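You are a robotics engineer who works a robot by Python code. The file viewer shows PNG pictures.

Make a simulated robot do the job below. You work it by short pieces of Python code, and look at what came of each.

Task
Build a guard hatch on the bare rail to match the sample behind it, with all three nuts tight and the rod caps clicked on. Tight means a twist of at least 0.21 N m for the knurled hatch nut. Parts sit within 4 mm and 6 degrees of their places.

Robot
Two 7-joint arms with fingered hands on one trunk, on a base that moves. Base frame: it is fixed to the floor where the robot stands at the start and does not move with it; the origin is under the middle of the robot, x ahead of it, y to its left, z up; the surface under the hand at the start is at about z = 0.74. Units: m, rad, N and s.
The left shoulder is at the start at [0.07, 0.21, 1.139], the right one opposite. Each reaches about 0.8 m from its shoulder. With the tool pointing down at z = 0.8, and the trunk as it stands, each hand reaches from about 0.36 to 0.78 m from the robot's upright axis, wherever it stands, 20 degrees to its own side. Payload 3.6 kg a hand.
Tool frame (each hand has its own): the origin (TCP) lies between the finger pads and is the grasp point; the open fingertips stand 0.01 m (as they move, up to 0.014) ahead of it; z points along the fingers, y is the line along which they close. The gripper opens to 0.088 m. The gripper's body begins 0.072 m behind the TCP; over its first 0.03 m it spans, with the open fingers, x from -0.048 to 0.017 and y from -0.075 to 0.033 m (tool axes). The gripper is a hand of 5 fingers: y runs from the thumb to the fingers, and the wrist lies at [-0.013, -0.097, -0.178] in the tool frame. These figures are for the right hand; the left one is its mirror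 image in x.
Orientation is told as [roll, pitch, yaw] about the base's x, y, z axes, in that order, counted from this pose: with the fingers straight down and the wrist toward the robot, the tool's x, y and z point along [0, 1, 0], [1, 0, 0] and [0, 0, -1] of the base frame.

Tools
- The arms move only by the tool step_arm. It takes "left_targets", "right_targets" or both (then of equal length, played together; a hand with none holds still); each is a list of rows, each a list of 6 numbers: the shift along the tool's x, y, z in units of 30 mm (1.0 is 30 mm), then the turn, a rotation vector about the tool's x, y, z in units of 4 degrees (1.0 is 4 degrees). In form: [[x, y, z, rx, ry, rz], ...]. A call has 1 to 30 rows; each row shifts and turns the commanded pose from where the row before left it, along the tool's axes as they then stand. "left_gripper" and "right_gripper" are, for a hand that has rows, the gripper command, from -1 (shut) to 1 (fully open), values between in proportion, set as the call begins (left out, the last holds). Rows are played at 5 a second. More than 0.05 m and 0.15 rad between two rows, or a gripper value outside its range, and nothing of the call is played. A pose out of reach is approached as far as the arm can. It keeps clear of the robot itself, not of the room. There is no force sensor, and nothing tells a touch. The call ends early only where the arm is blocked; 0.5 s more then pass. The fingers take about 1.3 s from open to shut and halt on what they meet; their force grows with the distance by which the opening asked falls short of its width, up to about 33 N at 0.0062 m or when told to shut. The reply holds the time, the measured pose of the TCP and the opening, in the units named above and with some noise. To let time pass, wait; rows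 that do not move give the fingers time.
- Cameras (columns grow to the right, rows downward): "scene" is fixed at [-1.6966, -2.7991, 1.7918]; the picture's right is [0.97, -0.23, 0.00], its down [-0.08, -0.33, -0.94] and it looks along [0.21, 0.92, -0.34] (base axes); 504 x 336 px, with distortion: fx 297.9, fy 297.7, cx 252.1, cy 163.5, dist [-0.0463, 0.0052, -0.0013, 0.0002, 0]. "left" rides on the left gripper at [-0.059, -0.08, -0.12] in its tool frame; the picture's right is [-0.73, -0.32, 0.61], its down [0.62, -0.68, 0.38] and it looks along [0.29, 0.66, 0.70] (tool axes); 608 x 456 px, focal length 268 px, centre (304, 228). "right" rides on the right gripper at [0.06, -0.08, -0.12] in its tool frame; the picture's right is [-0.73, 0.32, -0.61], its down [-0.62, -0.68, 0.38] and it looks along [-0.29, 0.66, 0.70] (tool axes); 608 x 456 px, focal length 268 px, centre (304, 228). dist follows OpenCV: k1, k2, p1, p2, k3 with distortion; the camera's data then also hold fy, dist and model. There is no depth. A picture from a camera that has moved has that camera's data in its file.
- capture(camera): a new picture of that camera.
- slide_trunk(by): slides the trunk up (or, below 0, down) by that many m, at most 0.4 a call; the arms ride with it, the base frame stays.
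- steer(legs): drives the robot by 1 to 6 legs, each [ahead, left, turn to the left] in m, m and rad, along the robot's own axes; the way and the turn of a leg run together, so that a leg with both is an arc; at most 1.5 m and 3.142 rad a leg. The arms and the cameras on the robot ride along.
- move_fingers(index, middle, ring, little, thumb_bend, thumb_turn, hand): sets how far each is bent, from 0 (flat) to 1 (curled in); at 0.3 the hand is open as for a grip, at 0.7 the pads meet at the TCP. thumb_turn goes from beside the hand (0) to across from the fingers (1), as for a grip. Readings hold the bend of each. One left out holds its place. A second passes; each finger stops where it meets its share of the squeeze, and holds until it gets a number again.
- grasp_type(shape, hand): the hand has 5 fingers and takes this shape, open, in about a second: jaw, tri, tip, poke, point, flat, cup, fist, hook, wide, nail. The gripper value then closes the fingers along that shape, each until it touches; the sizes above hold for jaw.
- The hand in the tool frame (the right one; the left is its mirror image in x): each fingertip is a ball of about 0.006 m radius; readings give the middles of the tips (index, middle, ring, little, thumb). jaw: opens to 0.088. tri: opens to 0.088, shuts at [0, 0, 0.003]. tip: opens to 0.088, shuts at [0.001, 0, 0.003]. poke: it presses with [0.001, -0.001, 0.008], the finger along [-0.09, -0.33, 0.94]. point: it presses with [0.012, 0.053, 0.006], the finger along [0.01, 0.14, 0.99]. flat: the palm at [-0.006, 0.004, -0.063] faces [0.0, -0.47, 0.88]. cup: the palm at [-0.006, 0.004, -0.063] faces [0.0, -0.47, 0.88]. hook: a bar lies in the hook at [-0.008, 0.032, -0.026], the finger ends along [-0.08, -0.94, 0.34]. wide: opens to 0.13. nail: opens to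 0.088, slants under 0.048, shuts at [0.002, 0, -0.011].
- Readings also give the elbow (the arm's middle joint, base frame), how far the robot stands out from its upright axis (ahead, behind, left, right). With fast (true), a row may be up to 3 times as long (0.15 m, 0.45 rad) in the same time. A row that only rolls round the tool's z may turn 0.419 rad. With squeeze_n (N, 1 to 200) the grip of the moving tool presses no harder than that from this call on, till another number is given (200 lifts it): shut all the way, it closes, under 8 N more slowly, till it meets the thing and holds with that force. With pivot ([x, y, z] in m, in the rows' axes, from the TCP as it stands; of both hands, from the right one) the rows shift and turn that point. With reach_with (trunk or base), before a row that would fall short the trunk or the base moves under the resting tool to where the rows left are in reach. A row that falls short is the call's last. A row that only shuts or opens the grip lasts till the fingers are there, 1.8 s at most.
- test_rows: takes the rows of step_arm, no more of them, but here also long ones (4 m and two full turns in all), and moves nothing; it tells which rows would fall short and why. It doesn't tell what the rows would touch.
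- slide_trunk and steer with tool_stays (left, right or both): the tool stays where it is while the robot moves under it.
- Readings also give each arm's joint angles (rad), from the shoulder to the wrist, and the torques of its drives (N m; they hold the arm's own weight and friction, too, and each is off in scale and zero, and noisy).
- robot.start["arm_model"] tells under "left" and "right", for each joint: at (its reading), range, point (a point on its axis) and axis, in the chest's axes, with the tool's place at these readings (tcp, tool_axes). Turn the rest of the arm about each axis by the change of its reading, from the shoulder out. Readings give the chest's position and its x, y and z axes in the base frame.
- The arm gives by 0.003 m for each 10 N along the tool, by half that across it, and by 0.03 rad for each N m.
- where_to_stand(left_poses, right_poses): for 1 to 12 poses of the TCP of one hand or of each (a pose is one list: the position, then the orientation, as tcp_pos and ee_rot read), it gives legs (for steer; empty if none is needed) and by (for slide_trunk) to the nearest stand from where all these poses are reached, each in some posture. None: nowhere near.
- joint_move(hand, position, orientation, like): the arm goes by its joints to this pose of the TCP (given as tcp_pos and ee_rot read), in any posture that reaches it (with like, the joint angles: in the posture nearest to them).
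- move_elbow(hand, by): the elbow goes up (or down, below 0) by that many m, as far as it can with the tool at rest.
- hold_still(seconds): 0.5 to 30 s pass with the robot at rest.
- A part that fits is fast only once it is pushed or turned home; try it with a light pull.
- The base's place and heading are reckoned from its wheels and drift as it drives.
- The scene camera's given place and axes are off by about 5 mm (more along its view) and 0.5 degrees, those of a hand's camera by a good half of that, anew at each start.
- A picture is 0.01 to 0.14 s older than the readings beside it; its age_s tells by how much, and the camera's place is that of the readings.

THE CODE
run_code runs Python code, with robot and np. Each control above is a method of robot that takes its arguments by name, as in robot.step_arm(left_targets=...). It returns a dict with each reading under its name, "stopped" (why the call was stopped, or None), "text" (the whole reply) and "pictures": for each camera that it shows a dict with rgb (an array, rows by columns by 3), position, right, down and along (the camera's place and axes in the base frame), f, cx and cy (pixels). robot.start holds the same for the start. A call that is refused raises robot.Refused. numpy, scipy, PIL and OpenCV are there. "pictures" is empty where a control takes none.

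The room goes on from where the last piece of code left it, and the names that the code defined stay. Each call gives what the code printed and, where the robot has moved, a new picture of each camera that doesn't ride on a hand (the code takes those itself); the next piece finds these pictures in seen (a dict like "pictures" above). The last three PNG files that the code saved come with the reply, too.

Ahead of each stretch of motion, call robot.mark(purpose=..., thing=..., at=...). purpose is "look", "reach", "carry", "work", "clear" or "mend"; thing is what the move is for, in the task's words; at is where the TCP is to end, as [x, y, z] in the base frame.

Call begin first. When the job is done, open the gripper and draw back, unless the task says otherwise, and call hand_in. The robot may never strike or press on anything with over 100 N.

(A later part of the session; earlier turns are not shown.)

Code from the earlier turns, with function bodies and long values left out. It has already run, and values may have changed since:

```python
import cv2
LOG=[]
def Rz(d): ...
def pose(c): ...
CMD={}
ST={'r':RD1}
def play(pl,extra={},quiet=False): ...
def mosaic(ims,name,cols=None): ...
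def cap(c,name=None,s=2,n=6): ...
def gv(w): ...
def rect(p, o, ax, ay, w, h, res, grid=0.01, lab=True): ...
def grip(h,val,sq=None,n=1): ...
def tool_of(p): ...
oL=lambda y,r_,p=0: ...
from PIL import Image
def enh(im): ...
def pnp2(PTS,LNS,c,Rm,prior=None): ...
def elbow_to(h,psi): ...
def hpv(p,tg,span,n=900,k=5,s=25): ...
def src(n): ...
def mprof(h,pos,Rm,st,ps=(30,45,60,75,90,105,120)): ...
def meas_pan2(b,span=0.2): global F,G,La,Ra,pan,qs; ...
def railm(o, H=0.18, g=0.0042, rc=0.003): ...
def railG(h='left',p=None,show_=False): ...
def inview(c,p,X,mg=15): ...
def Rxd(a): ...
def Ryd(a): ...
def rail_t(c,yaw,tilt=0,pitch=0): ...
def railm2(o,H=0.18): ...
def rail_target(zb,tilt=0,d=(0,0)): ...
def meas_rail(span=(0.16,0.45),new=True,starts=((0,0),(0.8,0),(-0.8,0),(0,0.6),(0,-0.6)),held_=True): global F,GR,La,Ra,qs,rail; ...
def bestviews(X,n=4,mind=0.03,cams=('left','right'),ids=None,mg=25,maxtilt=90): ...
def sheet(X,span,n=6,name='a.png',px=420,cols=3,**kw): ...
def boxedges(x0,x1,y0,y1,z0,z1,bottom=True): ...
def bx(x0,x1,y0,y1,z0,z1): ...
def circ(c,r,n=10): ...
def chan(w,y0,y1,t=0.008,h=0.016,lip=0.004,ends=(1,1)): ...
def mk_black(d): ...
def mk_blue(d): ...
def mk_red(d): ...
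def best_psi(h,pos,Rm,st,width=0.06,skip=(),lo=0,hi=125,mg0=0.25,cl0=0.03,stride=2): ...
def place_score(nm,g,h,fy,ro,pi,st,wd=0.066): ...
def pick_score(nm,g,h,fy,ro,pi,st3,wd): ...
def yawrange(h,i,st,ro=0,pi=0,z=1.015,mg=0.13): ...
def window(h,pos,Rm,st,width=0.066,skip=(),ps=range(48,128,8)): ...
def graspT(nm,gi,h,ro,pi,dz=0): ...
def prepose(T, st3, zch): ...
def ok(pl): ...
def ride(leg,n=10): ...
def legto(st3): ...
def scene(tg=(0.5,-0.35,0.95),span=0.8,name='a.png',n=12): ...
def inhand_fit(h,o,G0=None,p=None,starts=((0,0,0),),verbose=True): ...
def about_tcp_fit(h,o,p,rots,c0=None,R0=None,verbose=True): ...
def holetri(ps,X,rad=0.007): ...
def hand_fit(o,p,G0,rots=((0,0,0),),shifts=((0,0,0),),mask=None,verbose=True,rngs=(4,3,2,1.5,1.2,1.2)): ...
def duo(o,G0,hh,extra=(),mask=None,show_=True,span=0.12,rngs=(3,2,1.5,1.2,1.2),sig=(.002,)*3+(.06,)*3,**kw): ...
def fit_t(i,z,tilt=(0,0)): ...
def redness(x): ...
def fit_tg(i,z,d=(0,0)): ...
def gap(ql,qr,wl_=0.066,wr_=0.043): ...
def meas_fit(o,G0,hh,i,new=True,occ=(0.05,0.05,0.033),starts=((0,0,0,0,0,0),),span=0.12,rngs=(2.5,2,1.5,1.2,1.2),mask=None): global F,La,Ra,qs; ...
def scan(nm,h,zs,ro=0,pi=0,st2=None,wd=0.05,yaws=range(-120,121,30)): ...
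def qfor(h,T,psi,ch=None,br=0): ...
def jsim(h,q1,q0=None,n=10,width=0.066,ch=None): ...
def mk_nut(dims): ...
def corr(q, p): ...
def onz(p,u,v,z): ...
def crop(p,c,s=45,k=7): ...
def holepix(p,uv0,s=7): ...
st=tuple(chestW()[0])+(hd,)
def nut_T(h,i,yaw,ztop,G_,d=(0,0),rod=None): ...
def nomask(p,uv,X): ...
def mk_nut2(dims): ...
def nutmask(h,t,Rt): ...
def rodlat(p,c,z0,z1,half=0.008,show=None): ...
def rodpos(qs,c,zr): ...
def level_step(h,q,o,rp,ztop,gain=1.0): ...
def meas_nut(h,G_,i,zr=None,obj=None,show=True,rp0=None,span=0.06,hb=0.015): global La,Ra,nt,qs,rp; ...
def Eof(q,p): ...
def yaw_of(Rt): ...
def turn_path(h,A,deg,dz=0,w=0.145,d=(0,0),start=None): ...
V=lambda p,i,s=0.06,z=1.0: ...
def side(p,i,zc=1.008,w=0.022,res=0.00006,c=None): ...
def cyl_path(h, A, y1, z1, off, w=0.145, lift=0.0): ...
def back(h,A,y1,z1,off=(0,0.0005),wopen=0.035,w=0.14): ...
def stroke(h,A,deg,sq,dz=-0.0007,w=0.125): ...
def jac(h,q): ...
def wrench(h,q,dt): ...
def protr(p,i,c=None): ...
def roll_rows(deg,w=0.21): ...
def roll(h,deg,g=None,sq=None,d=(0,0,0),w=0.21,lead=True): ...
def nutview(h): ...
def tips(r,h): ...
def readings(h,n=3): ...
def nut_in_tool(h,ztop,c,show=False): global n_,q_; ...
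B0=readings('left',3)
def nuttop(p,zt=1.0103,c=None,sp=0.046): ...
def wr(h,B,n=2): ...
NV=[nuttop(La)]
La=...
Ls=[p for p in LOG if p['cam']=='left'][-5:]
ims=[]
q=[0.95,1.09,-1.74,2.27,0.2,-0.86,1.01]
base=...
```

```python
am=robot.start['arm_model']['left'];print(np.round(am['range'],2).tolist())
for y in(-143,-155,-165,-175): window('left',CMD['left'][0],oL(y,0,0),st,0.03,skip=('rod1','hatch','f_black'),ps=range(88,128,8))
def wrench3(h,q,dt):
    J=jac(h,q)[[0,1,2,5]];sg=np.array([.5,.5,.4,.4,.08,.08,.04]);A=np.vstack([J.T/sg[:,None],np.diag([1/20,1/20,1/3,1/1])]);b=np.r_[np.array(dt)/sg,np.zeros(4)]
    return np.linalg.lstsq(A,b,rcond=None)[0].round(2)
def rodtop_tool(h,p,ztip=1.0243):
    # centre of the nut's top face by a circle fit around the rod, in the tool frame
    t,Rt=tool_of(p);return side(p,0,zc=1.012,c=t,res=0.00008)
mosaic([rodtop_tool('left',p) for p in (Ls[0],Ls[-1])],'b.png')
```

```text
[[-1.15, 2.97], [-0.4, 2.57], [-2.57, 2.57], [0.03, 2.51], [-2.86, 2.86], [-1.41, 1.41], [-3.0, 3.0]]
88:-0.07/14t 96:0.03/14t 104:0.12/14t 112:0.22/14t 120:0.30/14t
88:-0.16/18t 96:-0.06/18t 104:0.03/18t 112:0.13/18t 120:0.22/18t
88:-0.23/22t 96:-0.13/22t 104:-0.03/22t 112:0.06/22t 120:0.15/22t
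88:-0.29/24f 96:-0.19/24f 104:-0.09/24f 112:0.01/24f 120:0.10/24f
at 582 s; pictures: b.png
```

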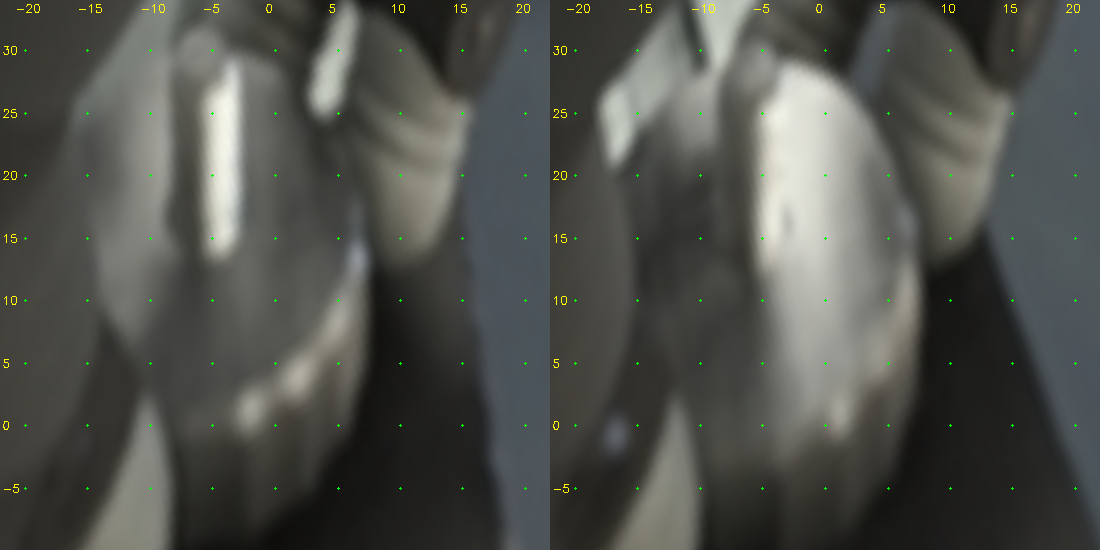

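```python
def wr(h,B,n=2):
    tq,T,e=readings(h,n);x=wrench3(h,ST['r'][h+'_joint angles'],tq-B[0])
    print('  F',x[:3],'Mz',x[3],'dtq wrist',(tq-B[0])[4:].round(2),'fing x %.1f thumb x %.1f y %.1f %.1f %.1f'%((T[0,0]+T[1,0])/2,T[4,0],T[0,1],T[1,1],T[4,1]));return x,T
p0,R0_=CMD['left']
NV=[nuttop(La)];RV=[nutview('left')]
r=play({'left':[(p0,R0_),(p0+[-0.0008,0.0008,0],R0_),(p0+[-0.0008,0.0008,0],R0_)]},{'squeeze_n':32,'left_gripper':-1});x,T=wr('left',B0);La=cap('left',n=6);NV.append(nuttop(La));RV.append(nutview('left'))
for k in range(2):
    if x[3]<-0.45 or abs(T[4,0])>4.5 or np.hypot(x[0],x[1])>11: break
    r=roll('left',-4,lead=False,w=0.1);x,T=wr('left',B0);La=cap('left',n=6);NV.append(nuttop(La));RV.append(nutview('left'))
mosaic(NV+RV,'b.png',len(NV))
```

```text
left [ 0.4428 -0.1818  1.0097]  err mm [3.6 0.6 1.8] deg [ 0.01 -0.23  0.59] w 0.0134 q [ 1.44  0.65 -2.08  1.64  2.08 -1.21 -2.06] tq [10.3  2.3  2.4  0.1  0.3 -2.2 -0. ]
t 582.6 stopped None chest [ 0.1361 -0.4534  1.4   ]
  F [-4.61  3.46  3.23] Mz -0.24 dtq wrist [-0.07 -1.45  0.02] fing x -0.3 thumb x 1.3 y 11.5 15.0 -17.7
left [ 0.4424 -0.1836  1.0095]  err mm [ 3.2 -1.3  1.6] deg [-0.2  -0.06  0.59] w 0.0137 q [ 1.44  0.64 -2.07  1.62  2.07 -1.25 -2.1 ] tq [10.9  2.   3.   0.3  0.4 -1.7 -0. ]
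t 584.1 stopped None chest [ 0.1387 -0.454   1.399 ]
  F [-4.33  3.    3.77] Mz -0.23 dtq wrist [ 0.03 -1.38  0.02] fing x -1.2 thumb x -0.2 y 12.3 14.3 -16.8
left [ 0.4414 -0.1821  1.0094]  err mm [2.2 0.3 1.5] deg [ 0.22 -0.26  0.33] w 0.0131 q [ 1.44  0.61 -2.08  1.62  2.05 -1.28 -2.14] tq [11.3  1.7  3.3  0.3  0.6 -1.3 -0.1]
t 585.7 stopped None chest [ 0.139  -0.4539  1.3996]
  F [-1.98  0.84  2.53] Mz -0.11 dtq wrist [ 0.17 -0.64  0.  ] fing x 0.3 thumb x -2.2 y 12.2 13.5 -16.8
at 586 s; pictures: scene
```

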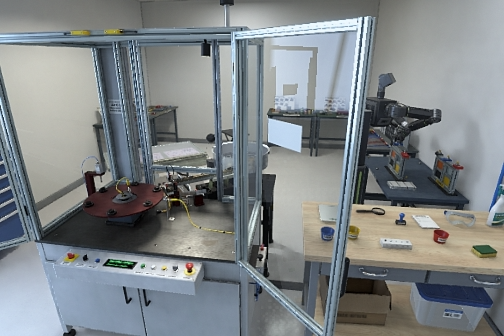

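```python
mosaic(NV+RV,'c.png',len(NV));print(len(NV))
```

```text
4
at 586 s; pictures: none, as the robot has not moved
```

```python
import os;print(os.getcwd(),[(f,os.path.getsize(f)) for f in os.listdir('.')][:30]);print([x.shape for x in NV+RV]);print(Image.open('c.png').size)
```

```text
/workdir/runs/start0 [('now.json', 28), ('.link', 229376), ('r.png', 438565), ('.new', 27), ('a.png', 196342), ('.mark', 0), ('c.png', 1311902), ('scene.png', 725837), ('.shown', 28672), ('d.png', 483260), ('l.png', 367605), ('printed.txt', 0), ('left.png', 643860), ('pics', 249856), ('b.png', 1311902), ('right.png', 623647)]
[(480, 480, 3), (480, 480, 3), (480, 480, 3), (480, 480, 3), (560, 560, 3), (560, 560, 3), (560, 560, 3), (560, 560, 3)]
(2240, 1120)
at 586 s; pictures: none, as the robot has not moved
```

```python
mosaic(NV+[cv2.resize(x,(480,480),interpolation=cv2.INTER_AREA) for x in RV],'b.png',4)
```

```text
at 586 s; pictures: b.png
```

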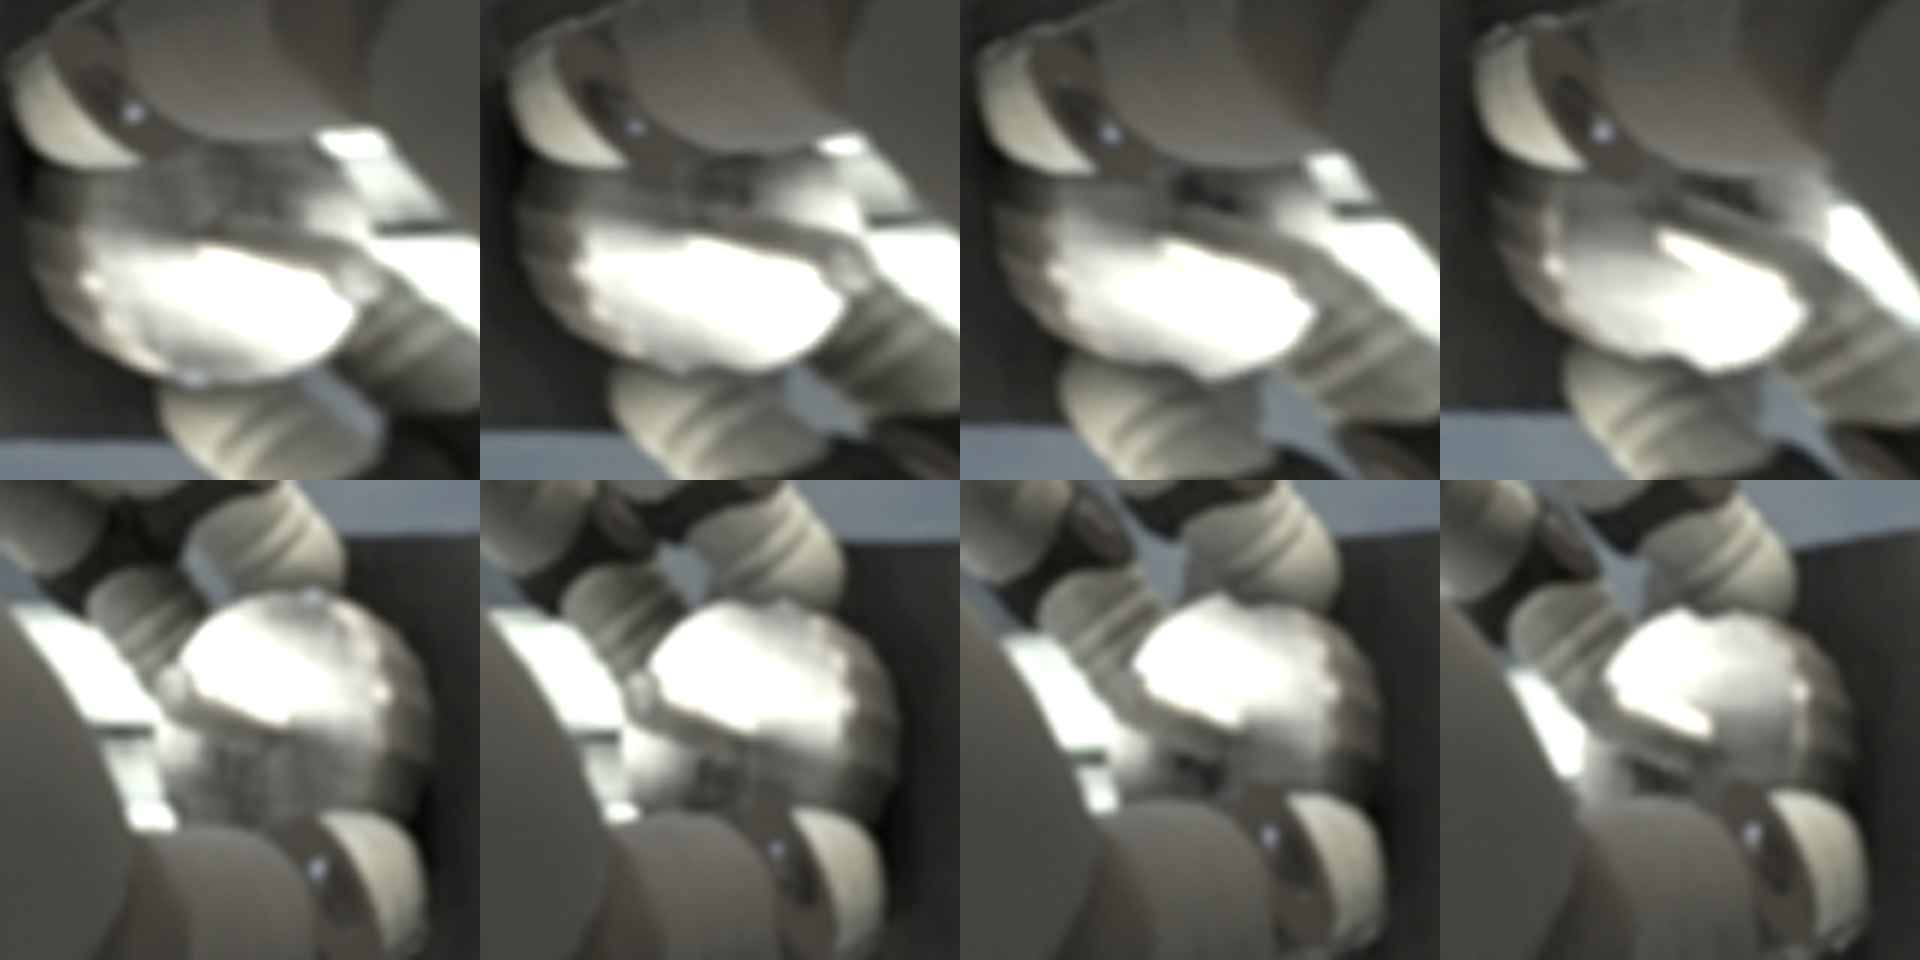

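```python
r=roll('left',28,g=gv(0.036),d=(0,0,0),w=0.14)
p0,R0_=CMD['left']
r=play({'left':[(p0+np.array([0.0,0.0,-0.0045])*t,R0_) for t in(0,0.5,1)]})
La=cap('left',n=8);t,Rt=tool_of(La);print(t)
mosaic([side(La,0,zc=1.012,c=t),nutview('left')],'b.png')
```

```text
left [ 0.4406 -0.1816  1.0096]  err mm [1.3 0.8 1.7] deg [ 0.06 -0.13  0.4 ] w 0.0372 q [ 1.41  0.76 -2.06  1.69  2.11 -1.04 -1.84] tq [11.2  2.4  3.7  0.3  0.4 -0.3 -0. ]
t 588.9 stopped None chest [ 0.1374 -0.4525  1.4024]
left [ 0.439  -0.1833  1.0061]  err mm [-0.2 -0.9  2.7] deg [-0.03 -0.11  0.34] w 0.0372 q [ 1.4   0.75 -2.06  1.68  2.11 -1.04 -1.85] tq [10.1  1.6  3.8 -0.1  0.3 -0.1 -0.2]
t 589.5 stopped None chest [ 0.1374 -0.4526  1.4024]
[ 0.439  -0.1833  1.0061]
at 590 s; pictures: scene, b.png
```

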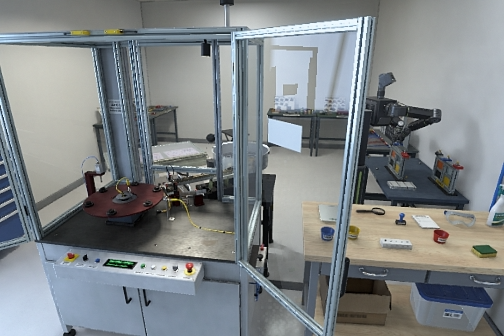

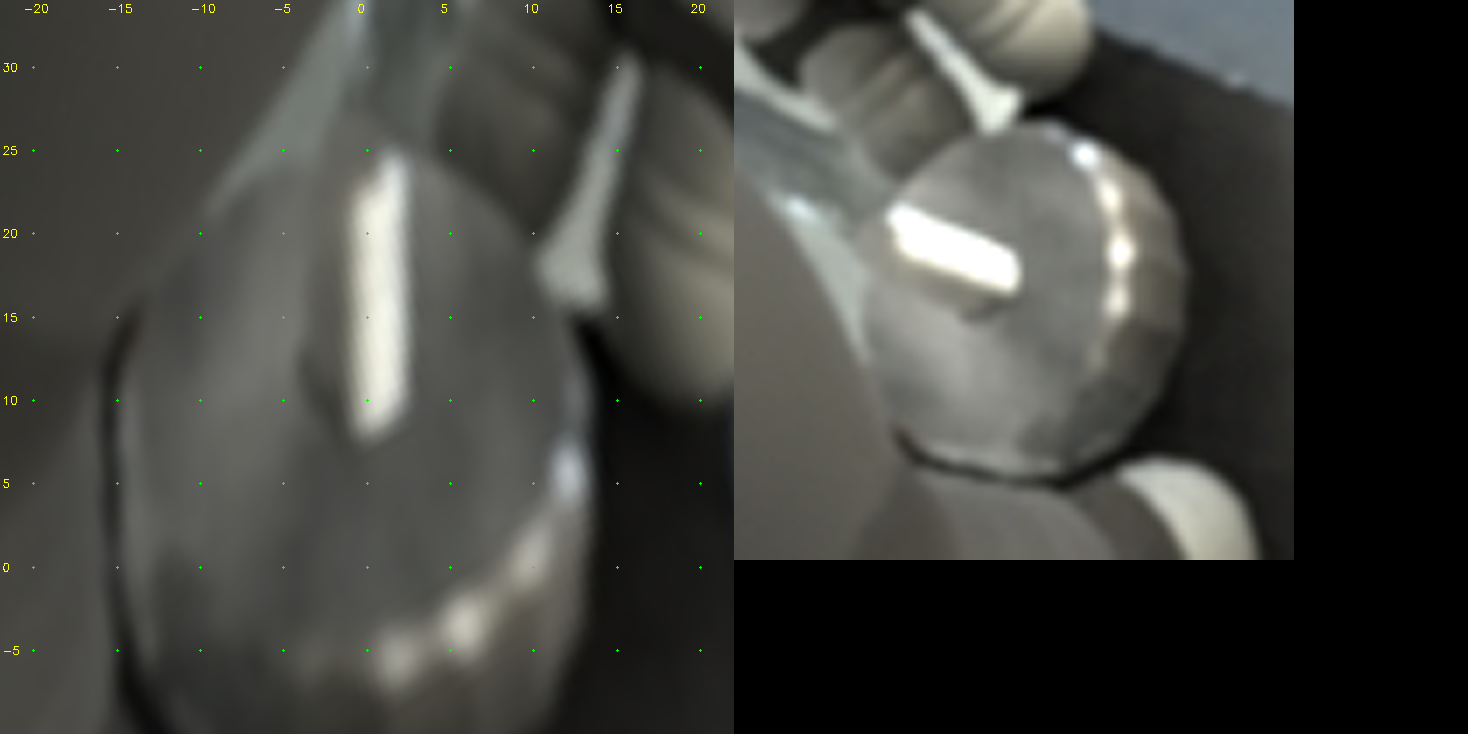

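```python
def wrF(h,B,n=2):
    tq,T,e=readings(h,n);x=wrench(h,ST['r'][h+'_joint angles'],tq-B[0])[0]
    print('  F',x[:3],'M',x[3:],'tq',tq.round(2),'tips z',T[[0,1,4],2].round(1),'y',T[[0,1,4],1].round(1));return x,T
RV=[]
r=grip('left',-1,sq=8);wrF('left',B0);La=cap('left',n=4);RV.append(nutview('left'))
for k in range(3):
    p0,R0_=CMD['left'];r=play({'left':[(p0,R0_),(p0+[0,0,0.002],R0_)]});wrF('left',B0);La=cap('left',n=4);RV.append(nutview('left'))
mosaic([cv2.resize(x,(480,480),interpolation=cv2.INTER_AREA) for x in RV],'b.png',4)
```

```text
left [ 0.4383 -0.1832  1.0066]  err mm [-0.9 -0.8  3.2] deg [-0.09 -0.02  0.33] w 0.0198 q [ 1.4   0.75 -2.06  1.67  2.11 -1.04 -1.85] tq [10.2  1.2  3.7 -0.5  0.3  0.4 -0.2]
t 591.4 stopped None chest [ 0.1366 -0.4529  1.4034]
[[-0.0087, 0.0143, 0.0034], [0.0081, 0.0173, 0.0028], [0.0213, -0.0062, -0.0511], [0.0298, -0.0074, -0.0556], [-0.0002, -0.0174, 0.0029]] [0.62, 0.61, 0.99, 1.0, 0.6, 1.0]
  F [ 2.16 -1.45 -4.35] M [-0.04 -0.03  0.06] tq [10.44  1.29  3.62 -0.34  0.22  0.42 -0.17] tips z [3.4 2.8 2.9] y [ 14.3  17.3 -17.4]
left [ 0.4405 -0.1825  1.0068]  err mm [ 1.3 -0.2  1.4] deg [ 0.02 -0.04  0.27] w 0.0198 q [ 1.4   0.75 -2.06  1.68  2.11 -1.04 -1.85] tq [11.6  1.8  4.   0.2  0.4  0.2 -0.1]
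t 592.3 stopped None chest [ 0.1376 -0.4521  1.403 ]
  F [ 1.1  -0.52 -0.19] M [-0.04 -0.07  0.08] tq [11.57  1.89  4.11  0.22  0.46  0.08 -0.11] tips z [3.4 2.8 2.9] y [ 14.3  17.3 -17.7]
left [ 0.44   -0.1814  1.0075]  err mm [0.8 1.  0.1] deg [ 0.13 -0.1   0.31] w 0.0201 q [ 1.4   0.76 -2.05  1.68  2.11 -1.04 -1.85] tq [13.1  2.2  4.6  0.2  0.6  0.2 -0. ]
t 593.6 stopped None chest [ 0.1376 -0.4519  1.4031]
  F [1.97 0.14 2.66] M [-0.04 -0.05  0.15] tq [13.08  1.95  4.75 -0.05  0.6   0.13 -0.04] tips z [3.4 2.7 2.2] y [ 14.3  17.3 -17.3]
left [ 0.4401 -0.1811  1.0081]  err mm [ 0.9  1.3 -1.3] deg [-0.02 -0.15  0.33] w 0.0207 q [ 1.41  0.76 -2.05  1.68  2.11 -1.04 -1.84] tq [14.6  2.   5.7  0.1  0.7  0.1 -0.1]
t 594.7 stopped None chest [ 0.1377 -0.4516  1.403 ]
  F [3.09 0.12 5.19] M [-0.04 -0.06  0.08] tq [14.23  1.86  5.82  0.04  0.7   0.22 -0.12] tips z [3.4 3.1 1.7] y [ 14.3  18.  -17.1]
at 595 s; pictures: scene, b.png
```

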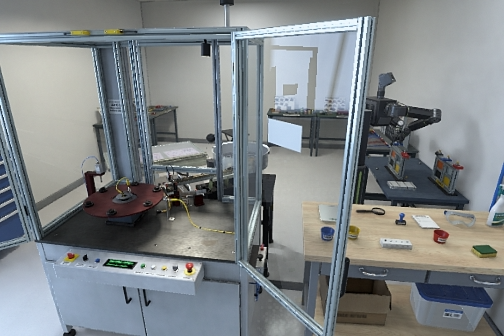

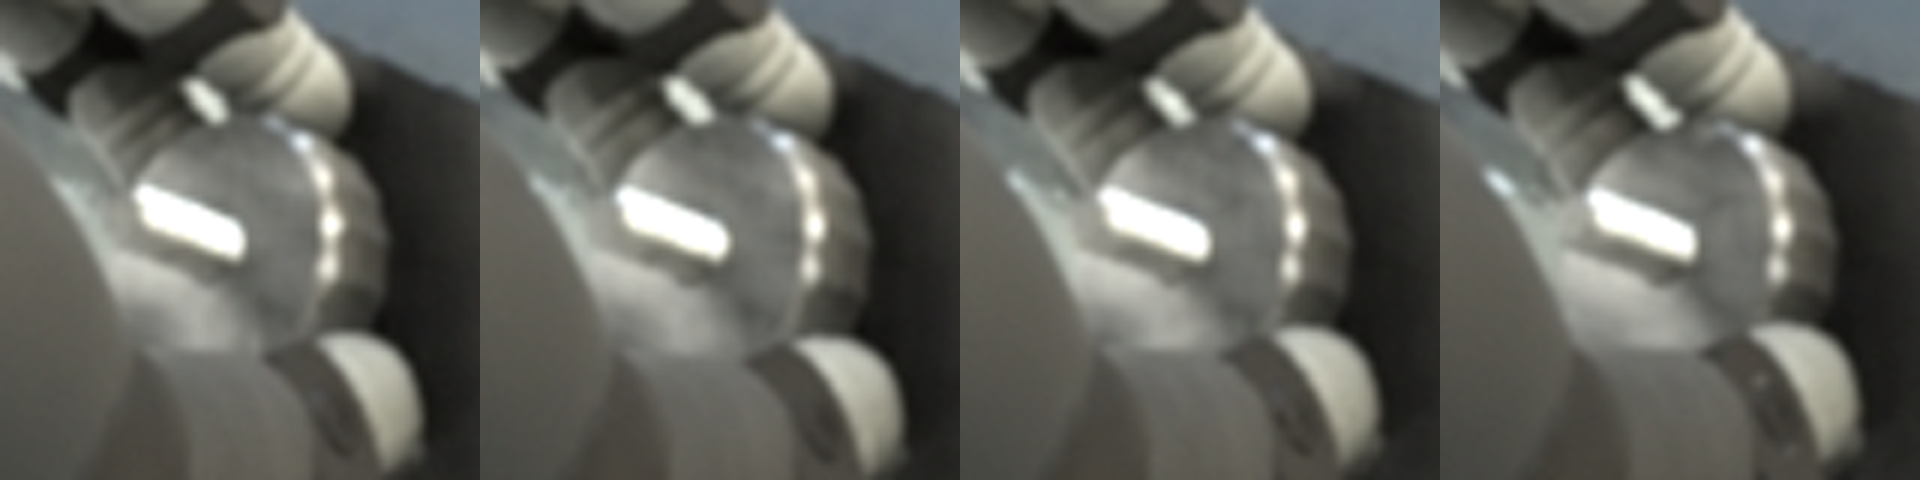

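```python
RV=RV[-2:]
for k in range(2):
    p0,R0_=CMD['left'];r=play({'left':[(p0,R0_),(p0+[0,0,0.002],R0_)]});x,T=wrF('left',B0);La=cap('left',n=4);RV.append(nutview('left'))
    if pose('left')[0][2]>1.0105: break
mosaic([cv2.resize(x,(480,480),interpolation=cv2.INTER_AREA) for x in RV],'b.png',4)
```

```text
left [ 0.4399 -0.1806  1.0107]  err mm [ 0.6  1.7 -0.7] deg [ 0.1  -0.11  0.26] w 0.0204 q [ 1.41  0.76 -2.05  1.69  2.11 -1.05 -1.84] tq [14.6  1.9  5.6  0.6  0.8  0.1 -0.1]
t 595.7 stopped None chest [ 0.1378 -0.4515  1.4031]
  F [ 2.57 -0.24  5.44] M [-0.01 -0.07  0.08] tq [14.42  1.62  5.46  0.38  0.78  0.16 -0.09] tips z [3.5 3.1 1.7] y [ 13.1  18.  -17.1]
at 596 s; pictures: scene, b.png
```

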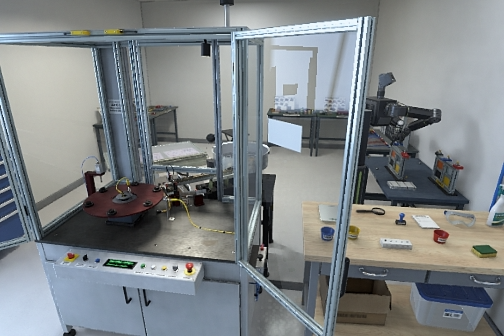

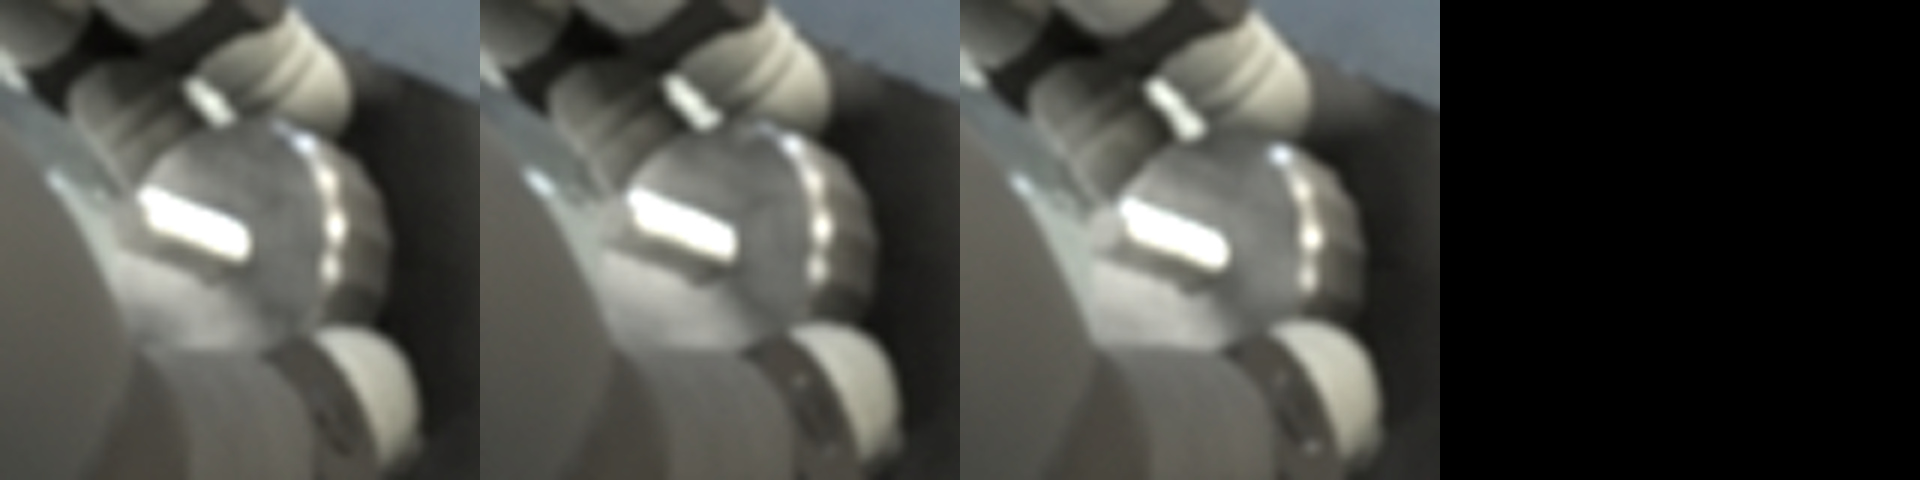

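```python
TT=[]
for k in range(6):
    r=robot.hold_still(seconds=0.5);TT.append(r['left_joint torques']);print(r['time_s'],wrench('left',r['left_joint angles'],np.array(r['left_joint torques'])-B0[0])[0],r['left_tcp_pos'])
print(np.std(TT,0).round(3))
```

```text
596.7 [ 2.45 -0.3   4.18 -0.02 -0.02  0.05] [0.3451, -0.3356, 1.0115]
597.2 [ 2.64 -0.44  3.92 -0.04 -0.03  0.05] [0.3451, -0.3355, 1.0115]
597.8 [ 2.55 -0.6   4.47 -0.02 -0.05  0.03] [0.3451, -0.3355, 1.0115]
598.3 [ 2.67 -0.63  4.09 -0.03 -0.03  0.04] [0.3451, -0.3355, 1.0115]
598.8 [ 2.47  0.08  4.52 -0.06 -0.05  0.08] [0.3451, -0.3355, 1.0115]
599.3 [ 2.48 -0.42  4.03 -0.03 -0.05  0.1 ] [0.3451, -0.3355, 1.0115]
[0.124 0.168 0.068 0.112 0.009 0.035 0.021]
at 599 s; pictures: scene
```

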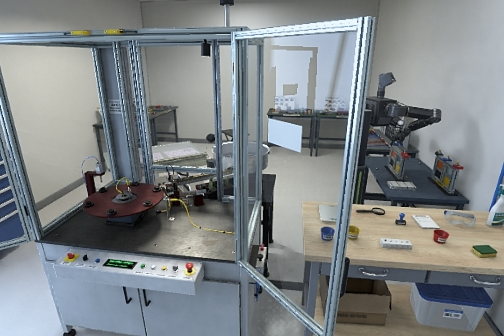

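```python
p0,R0_=CMD['left'];print(p0,yaw_of(R0_))
tgt=np.array([0.4398,-0.1822,1.0052])
pth=[(p0,R0_),(p0,R0_),((p0+tgt)/2,R0_),(tgt,Rz(-1)@R0_),(tgt,Rz(-4)@R0_)]
r=play({'left':pth},{'left_gripper':gv(0.034)})
B1=readings('left',3);print(B1[0],B0[0])
La=cap('left',n=8);t,Rt=tool_of(La);print(t)
mosaic([side(La,0,zc=1.012,c=t),nutview('left')],'b.png')
```

```text
[ 0.4392 -0.1824  1.0114] -122.99999999999999
left [ 0.4408 -0.183   1.0056]  err mm [ 1.  -0.8  0.4] deg [-0.15 -0.05  0.18] w 0.0348 q [ 1.4   0.73 -2.04  1.66  2.1  -1.09 -1.9 ] tq [10.9  1.8  3.6 -0.3  0.4 -0.4 -0.1]
t 601.4 stopped None chest [ 0.138  -0.4524  1.4031]
[11.16    1.6867  3.7833  0.0433  0.4233 -0.3167 -0.1   ] [11.1067  1.6133  3.7367  0.09    0.4167 -0.3167 -0.07  ]
[ 0.4408 -0.1829  1.0056]
at 602 s; pictures: scene, b.png
```

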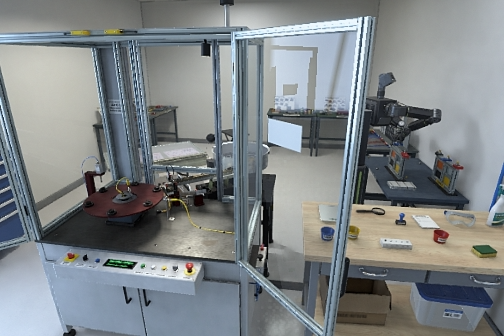

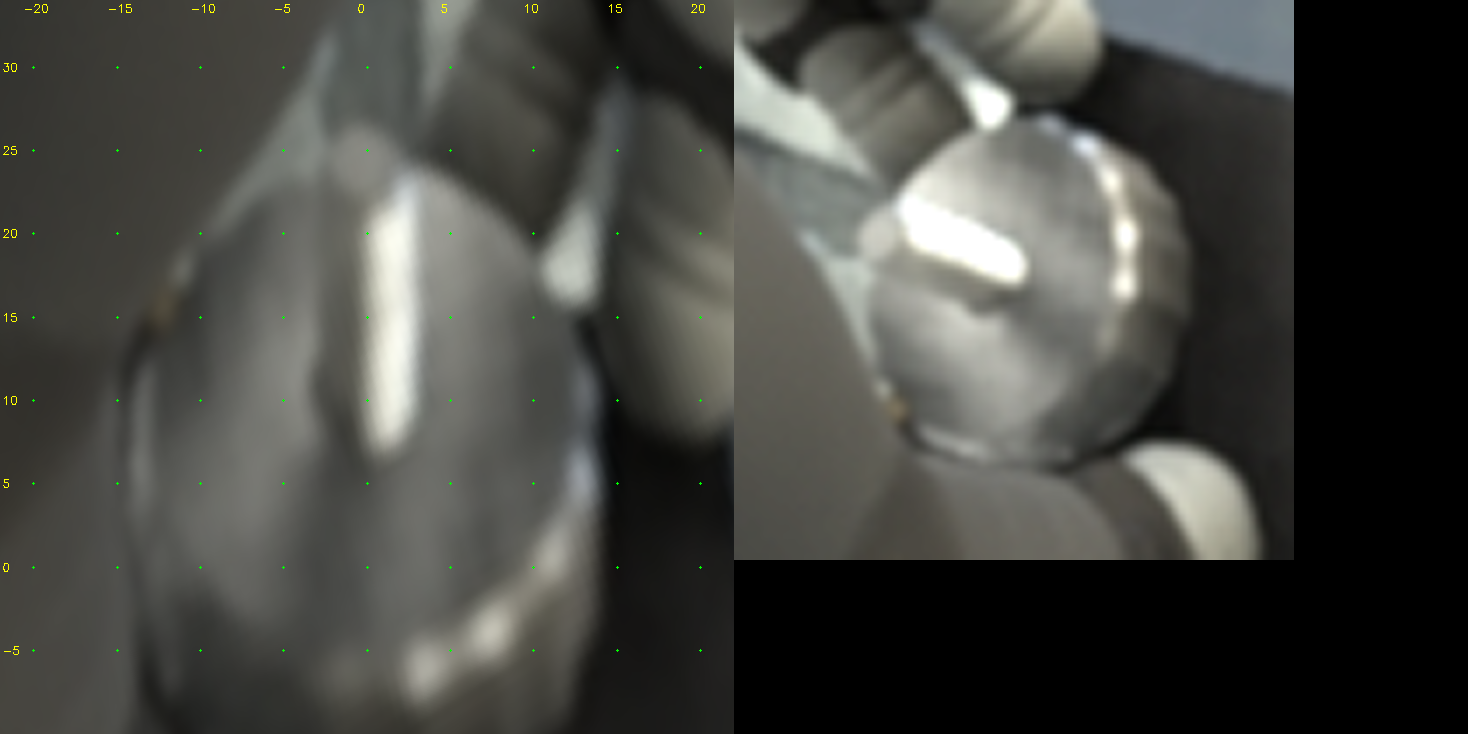

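```python
B1=((B0[0]+B1[0])/2,)
NV=[nuttop(La)];RV=[nutview('left')]
r=grip('left',-1,sq=200);x,T=wr('left',B1,2);La=cap('left',n=6);NV.append(nuttop(La));RV.append(nutview('left'))
for k in range(2):
    if x[3]<-0.5 or abs(T[4,0])>5 or np.hypot(x[0],x[1])>12: break
    r=roll('left',-5,lead=False,w=0.1);print('   at once',wrench3('left',r['left_joint angles'],np.array(r['left_joint torques'])-B1[0]));x,T=wr('left',B1,2);La=cap('left',n=6);NV.append(nuttop(La));RV.append(nutview('left'))
mosaic(NV+[cv2.resize(x,(480,480),interpolation=cv2.INTER_AREA) for x in RV],'b.png',len(NV))
```

```text
left [ 0.4405 -0.1812  1.0058]  err mm [0.7 1.  0.6] deg [-0.14  0.07  0.3 ] w 0.0186 q [ 1.4   0.73 -2.04  1.66  2.1  -1.09 -1.9 ] tq [12.4  1.   4.9  0.6  0.7  0.6 -0.1]
t 603.7 stopped None chest [ 0.1371 -0.4526  1.4042]
[[-0.009, 0.0129, 0.0034], [0.0076, 0.0158, 0.0031], [0.0212, -0.0056, -0.0493], [0.0306, -0.0063, -0.0544], [-0.0017, -0.015, 0.0022]] [0.65, 0.61, 0.97, 0.98, 0.59, 1.0]
  F [ 4.03 -3.31 -0.61] Mz 0.13 dtq wrist [ 0.29  1.12 -0.05] fing x 0.4 thumb x -1.7 y 12.9 15.9 -15.0
left [ 0.4405 -0.1809  1.007 ]  err mm [0.7 1.3 1.8] deg [-0.17 -0.25  0.53] w 0.0165 q [ 1.41  0.7  -2.07  1.64  2.11 -1.12 -1.96] tq [12.4 -0.   4.8  0.4  0.7  0.8 -0.2]
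t 605.3 stopped None chest [ 0.1349 -0.4525  1.4037]
   at once [ 3.97 -3.92 -1.27  0.05]
  F [ 3.96 -4.13 -1.37] Mz 0.06 dtq wrist [ 0.31  1.15 -0.13] fing x 1.5 thumb x -1.9 y 12.9 16.1 -14.9
left [ 0.4401 -0.1788  1.006 ]  err mm [0.3 3.4 0.8] deg [-0.17 -0.28  0.53] w 0.0166 q [ 1.41  0.68 -2.07  1.63  2.09 -1.16 -2.01] tq [13.   0.1  5.2  0.1  0.7  0.4 -0.4]
t 606.8 stopped None chest [ 0.1351 -0.4527  1.4036]
   at once [ 3.58 -2.88  1.14 -0.16]
  F [ 3.82 -3.73  0.03] Mz -0.09 dtq wrist [ 0.28  0.95 -0.23] fing x 2.2 thumb x -1.4 y 13.8 16.1 -14.6
at 607 s; pictures: scene, b.png
```

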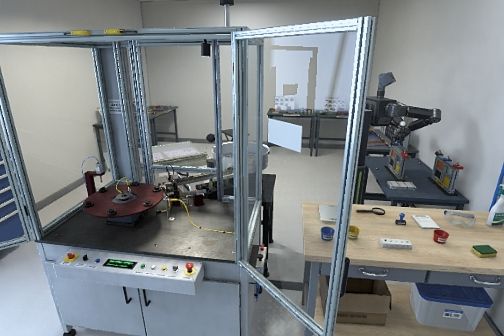

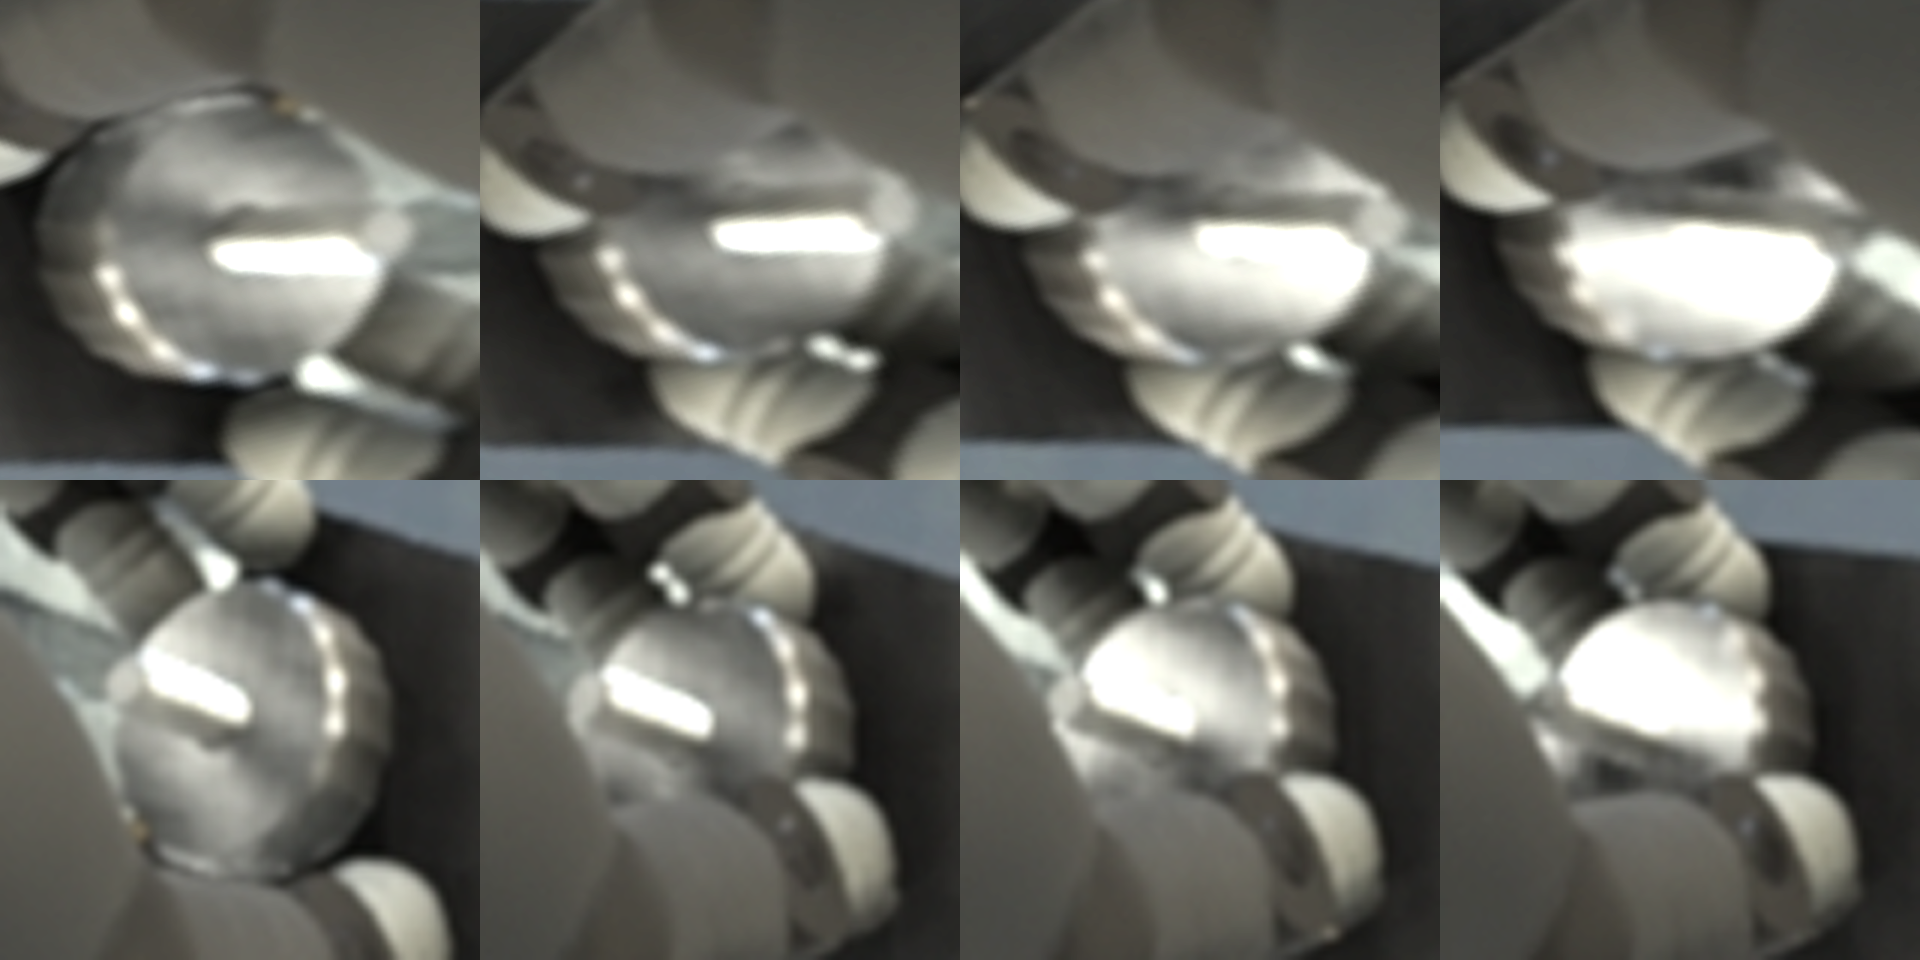

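```python
NV=NV[-1:];RV=RV[-1:]
for k in range(2):
    p0,R0_=CMD['left'];d=R0_[:,0]*0.001
    r=play({'left':[(p0+d*t,Rz(-5*t)@R0_) for t in(0,0.5,1)]});print('   at once',wrench3('left',r['left_joint angles'],np.array(r['left_joint torques'])-B1[0]));x,T=wr('left',B1,2);La=cap('left',n=6);NV.append(nuttop(La));RV.append(nutview('left'))
    if x[3]<-0.5 or abs(T[4,0])>5 or np.hypot(x[0],x[1])>14: break
mosaic(NV+[cv2.resize(x,(480,480),interpolation=cv2.INTER_AREA) for x in RV],'b.png',len(NV))
```

```text
left [ 0.4395 -0.1798  1.0053]  err mm [-1.   3.1  0.1] deg [0.08 0.17 0.97] w 0.0165 q [ 1.41  0.65 -2.06  1.61  2.08 -1.21 -2.05] tq [12.1 -1.5  5.7  0.7  0.9  1.1 -0.4]
t 608.4 stopped None chest [ 0.1365 -0.451   1.4051]
   at once [ 4.9  -6.37 -1.55 -0.09]
  F [ 4.8  -6.65 -2.09] Mz -0.07 dtq wrist [ 0.48  1.52 -0.3 ] fing x 2.3 thumb x -0.9 y 13.5 16.1 -14.2
left [ 0.4414 -0.1798  1.0064]  err mm [0.3 3.9 1.2] deg [0.28 0.1  0.93] w 0.0165 q [ 1.41  0.62 -2.06  1.6   2.06 -1.25 -2.1 ] tq [12.6 -2.5  6.2  1.   1.   1.8 -0.5]
t 609.9 stopped None chest [ 0.1353 -0.4512  1.4031]
   at once [ 6.99 -8.81 -2.8  -0.11]
  F [ 7.16 -8.99 -2.93] Mz -0.08 dtq wrist [ 0.6   2.22 -0.44] fing x 2.1 thumb x -0.9 y 13.9 16.1 -14.2
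at 610 s; pictures: scene, b.png
```

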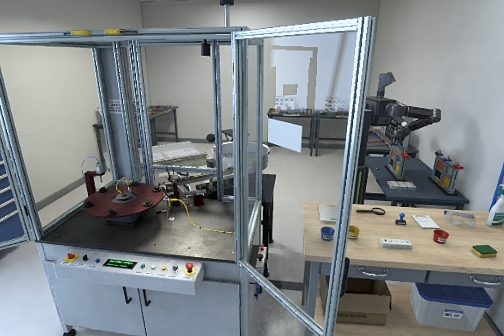

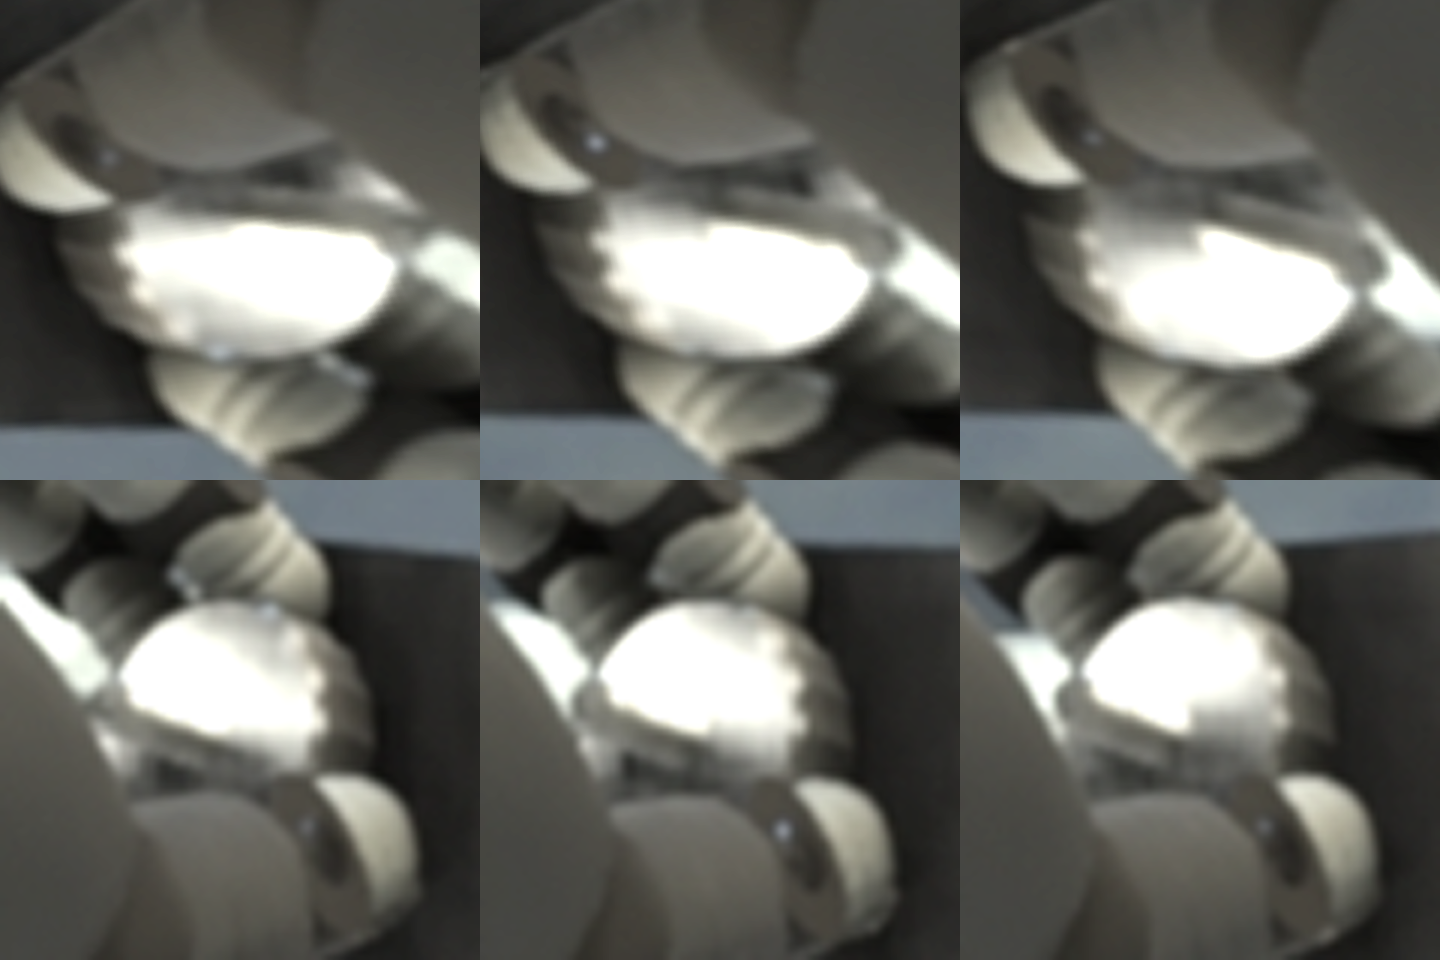

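```python
NV=NV[-1:];RV=RV[-1:]
for k in range(2):
    p0,R0_=CMD['left'];d=-R0_[:,0]*0.0015
    pl={'left':[(p0+d*t,Rz(-5*t)@R0_) for t in(0,0.5,1)]}
    if not ok(pl): break
    r=play(pl);print('   at once',wrench3('left',r['left_joint angles'],np.array(r['left_joint torques'])-B1[0]));x,T=wr('left',B1,2);La=cap('left',n=6);NV.append(nuttop(La));RV.append(nutview('left'))
    if x[3]<-0.5 or abs(T[4,0])>5 or np.hypot(x[0],x[1])>14: break
mosaic(NV+[cv2.resize(x,(480,480),interpolation=cv2.INTER_AREA) for x in RV],'b.png',len(NV))
```

```text
left [ 0.4399 -0.1788  1.0057]  err mm [-0.4  3.7  0.5] deg [-0.06 -0.06  1.13] w 0.0165 q [ 1.41  0.61 -2.06  1.6   2.04 -1.28 -2.15] tq [11.8 -1.7  5.7  0.8  0.9  1.1 -0.5]
t 611.3 stopped None chest [ 0.1366 -0.452   1.4047]
   at once [ 4.41 -6.77 -1.57 -0.15]
  F [ 4.41 -6.8  -1.41] Mz -0.15 dtq wrist [ 0.51  1.43 -0.38] fing x 2.4 thumb x -0.9 y 12.4 16.1 -14.2
left [ 0.4421 -0.1782  1.0062]  err mm [2.6 2.9 1. ] deg [ 0.04 -0.14  1.13] w 0.0162 q [ 1.45  0.58 -2.12  1.6   2.05 -1.29 -2.22] tq [12.4 -1.   4.6  0.8  0.8  0.4 -0.4]
t 612.9 stopped None chest [ 0.138  -0.4522  1.401 ]
   at once [ 2.18 -4.14  0.31 -0.2 ]
  F [ 2.12 -4.13  0.37] Mz -0.21 dtq wrist [ 0.37  0.65 -0.3 ] fing x 2.4 thumb x -1.5 y 12.4 16.1 -14.9
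at 613 s; pictures: scene, b.png
```

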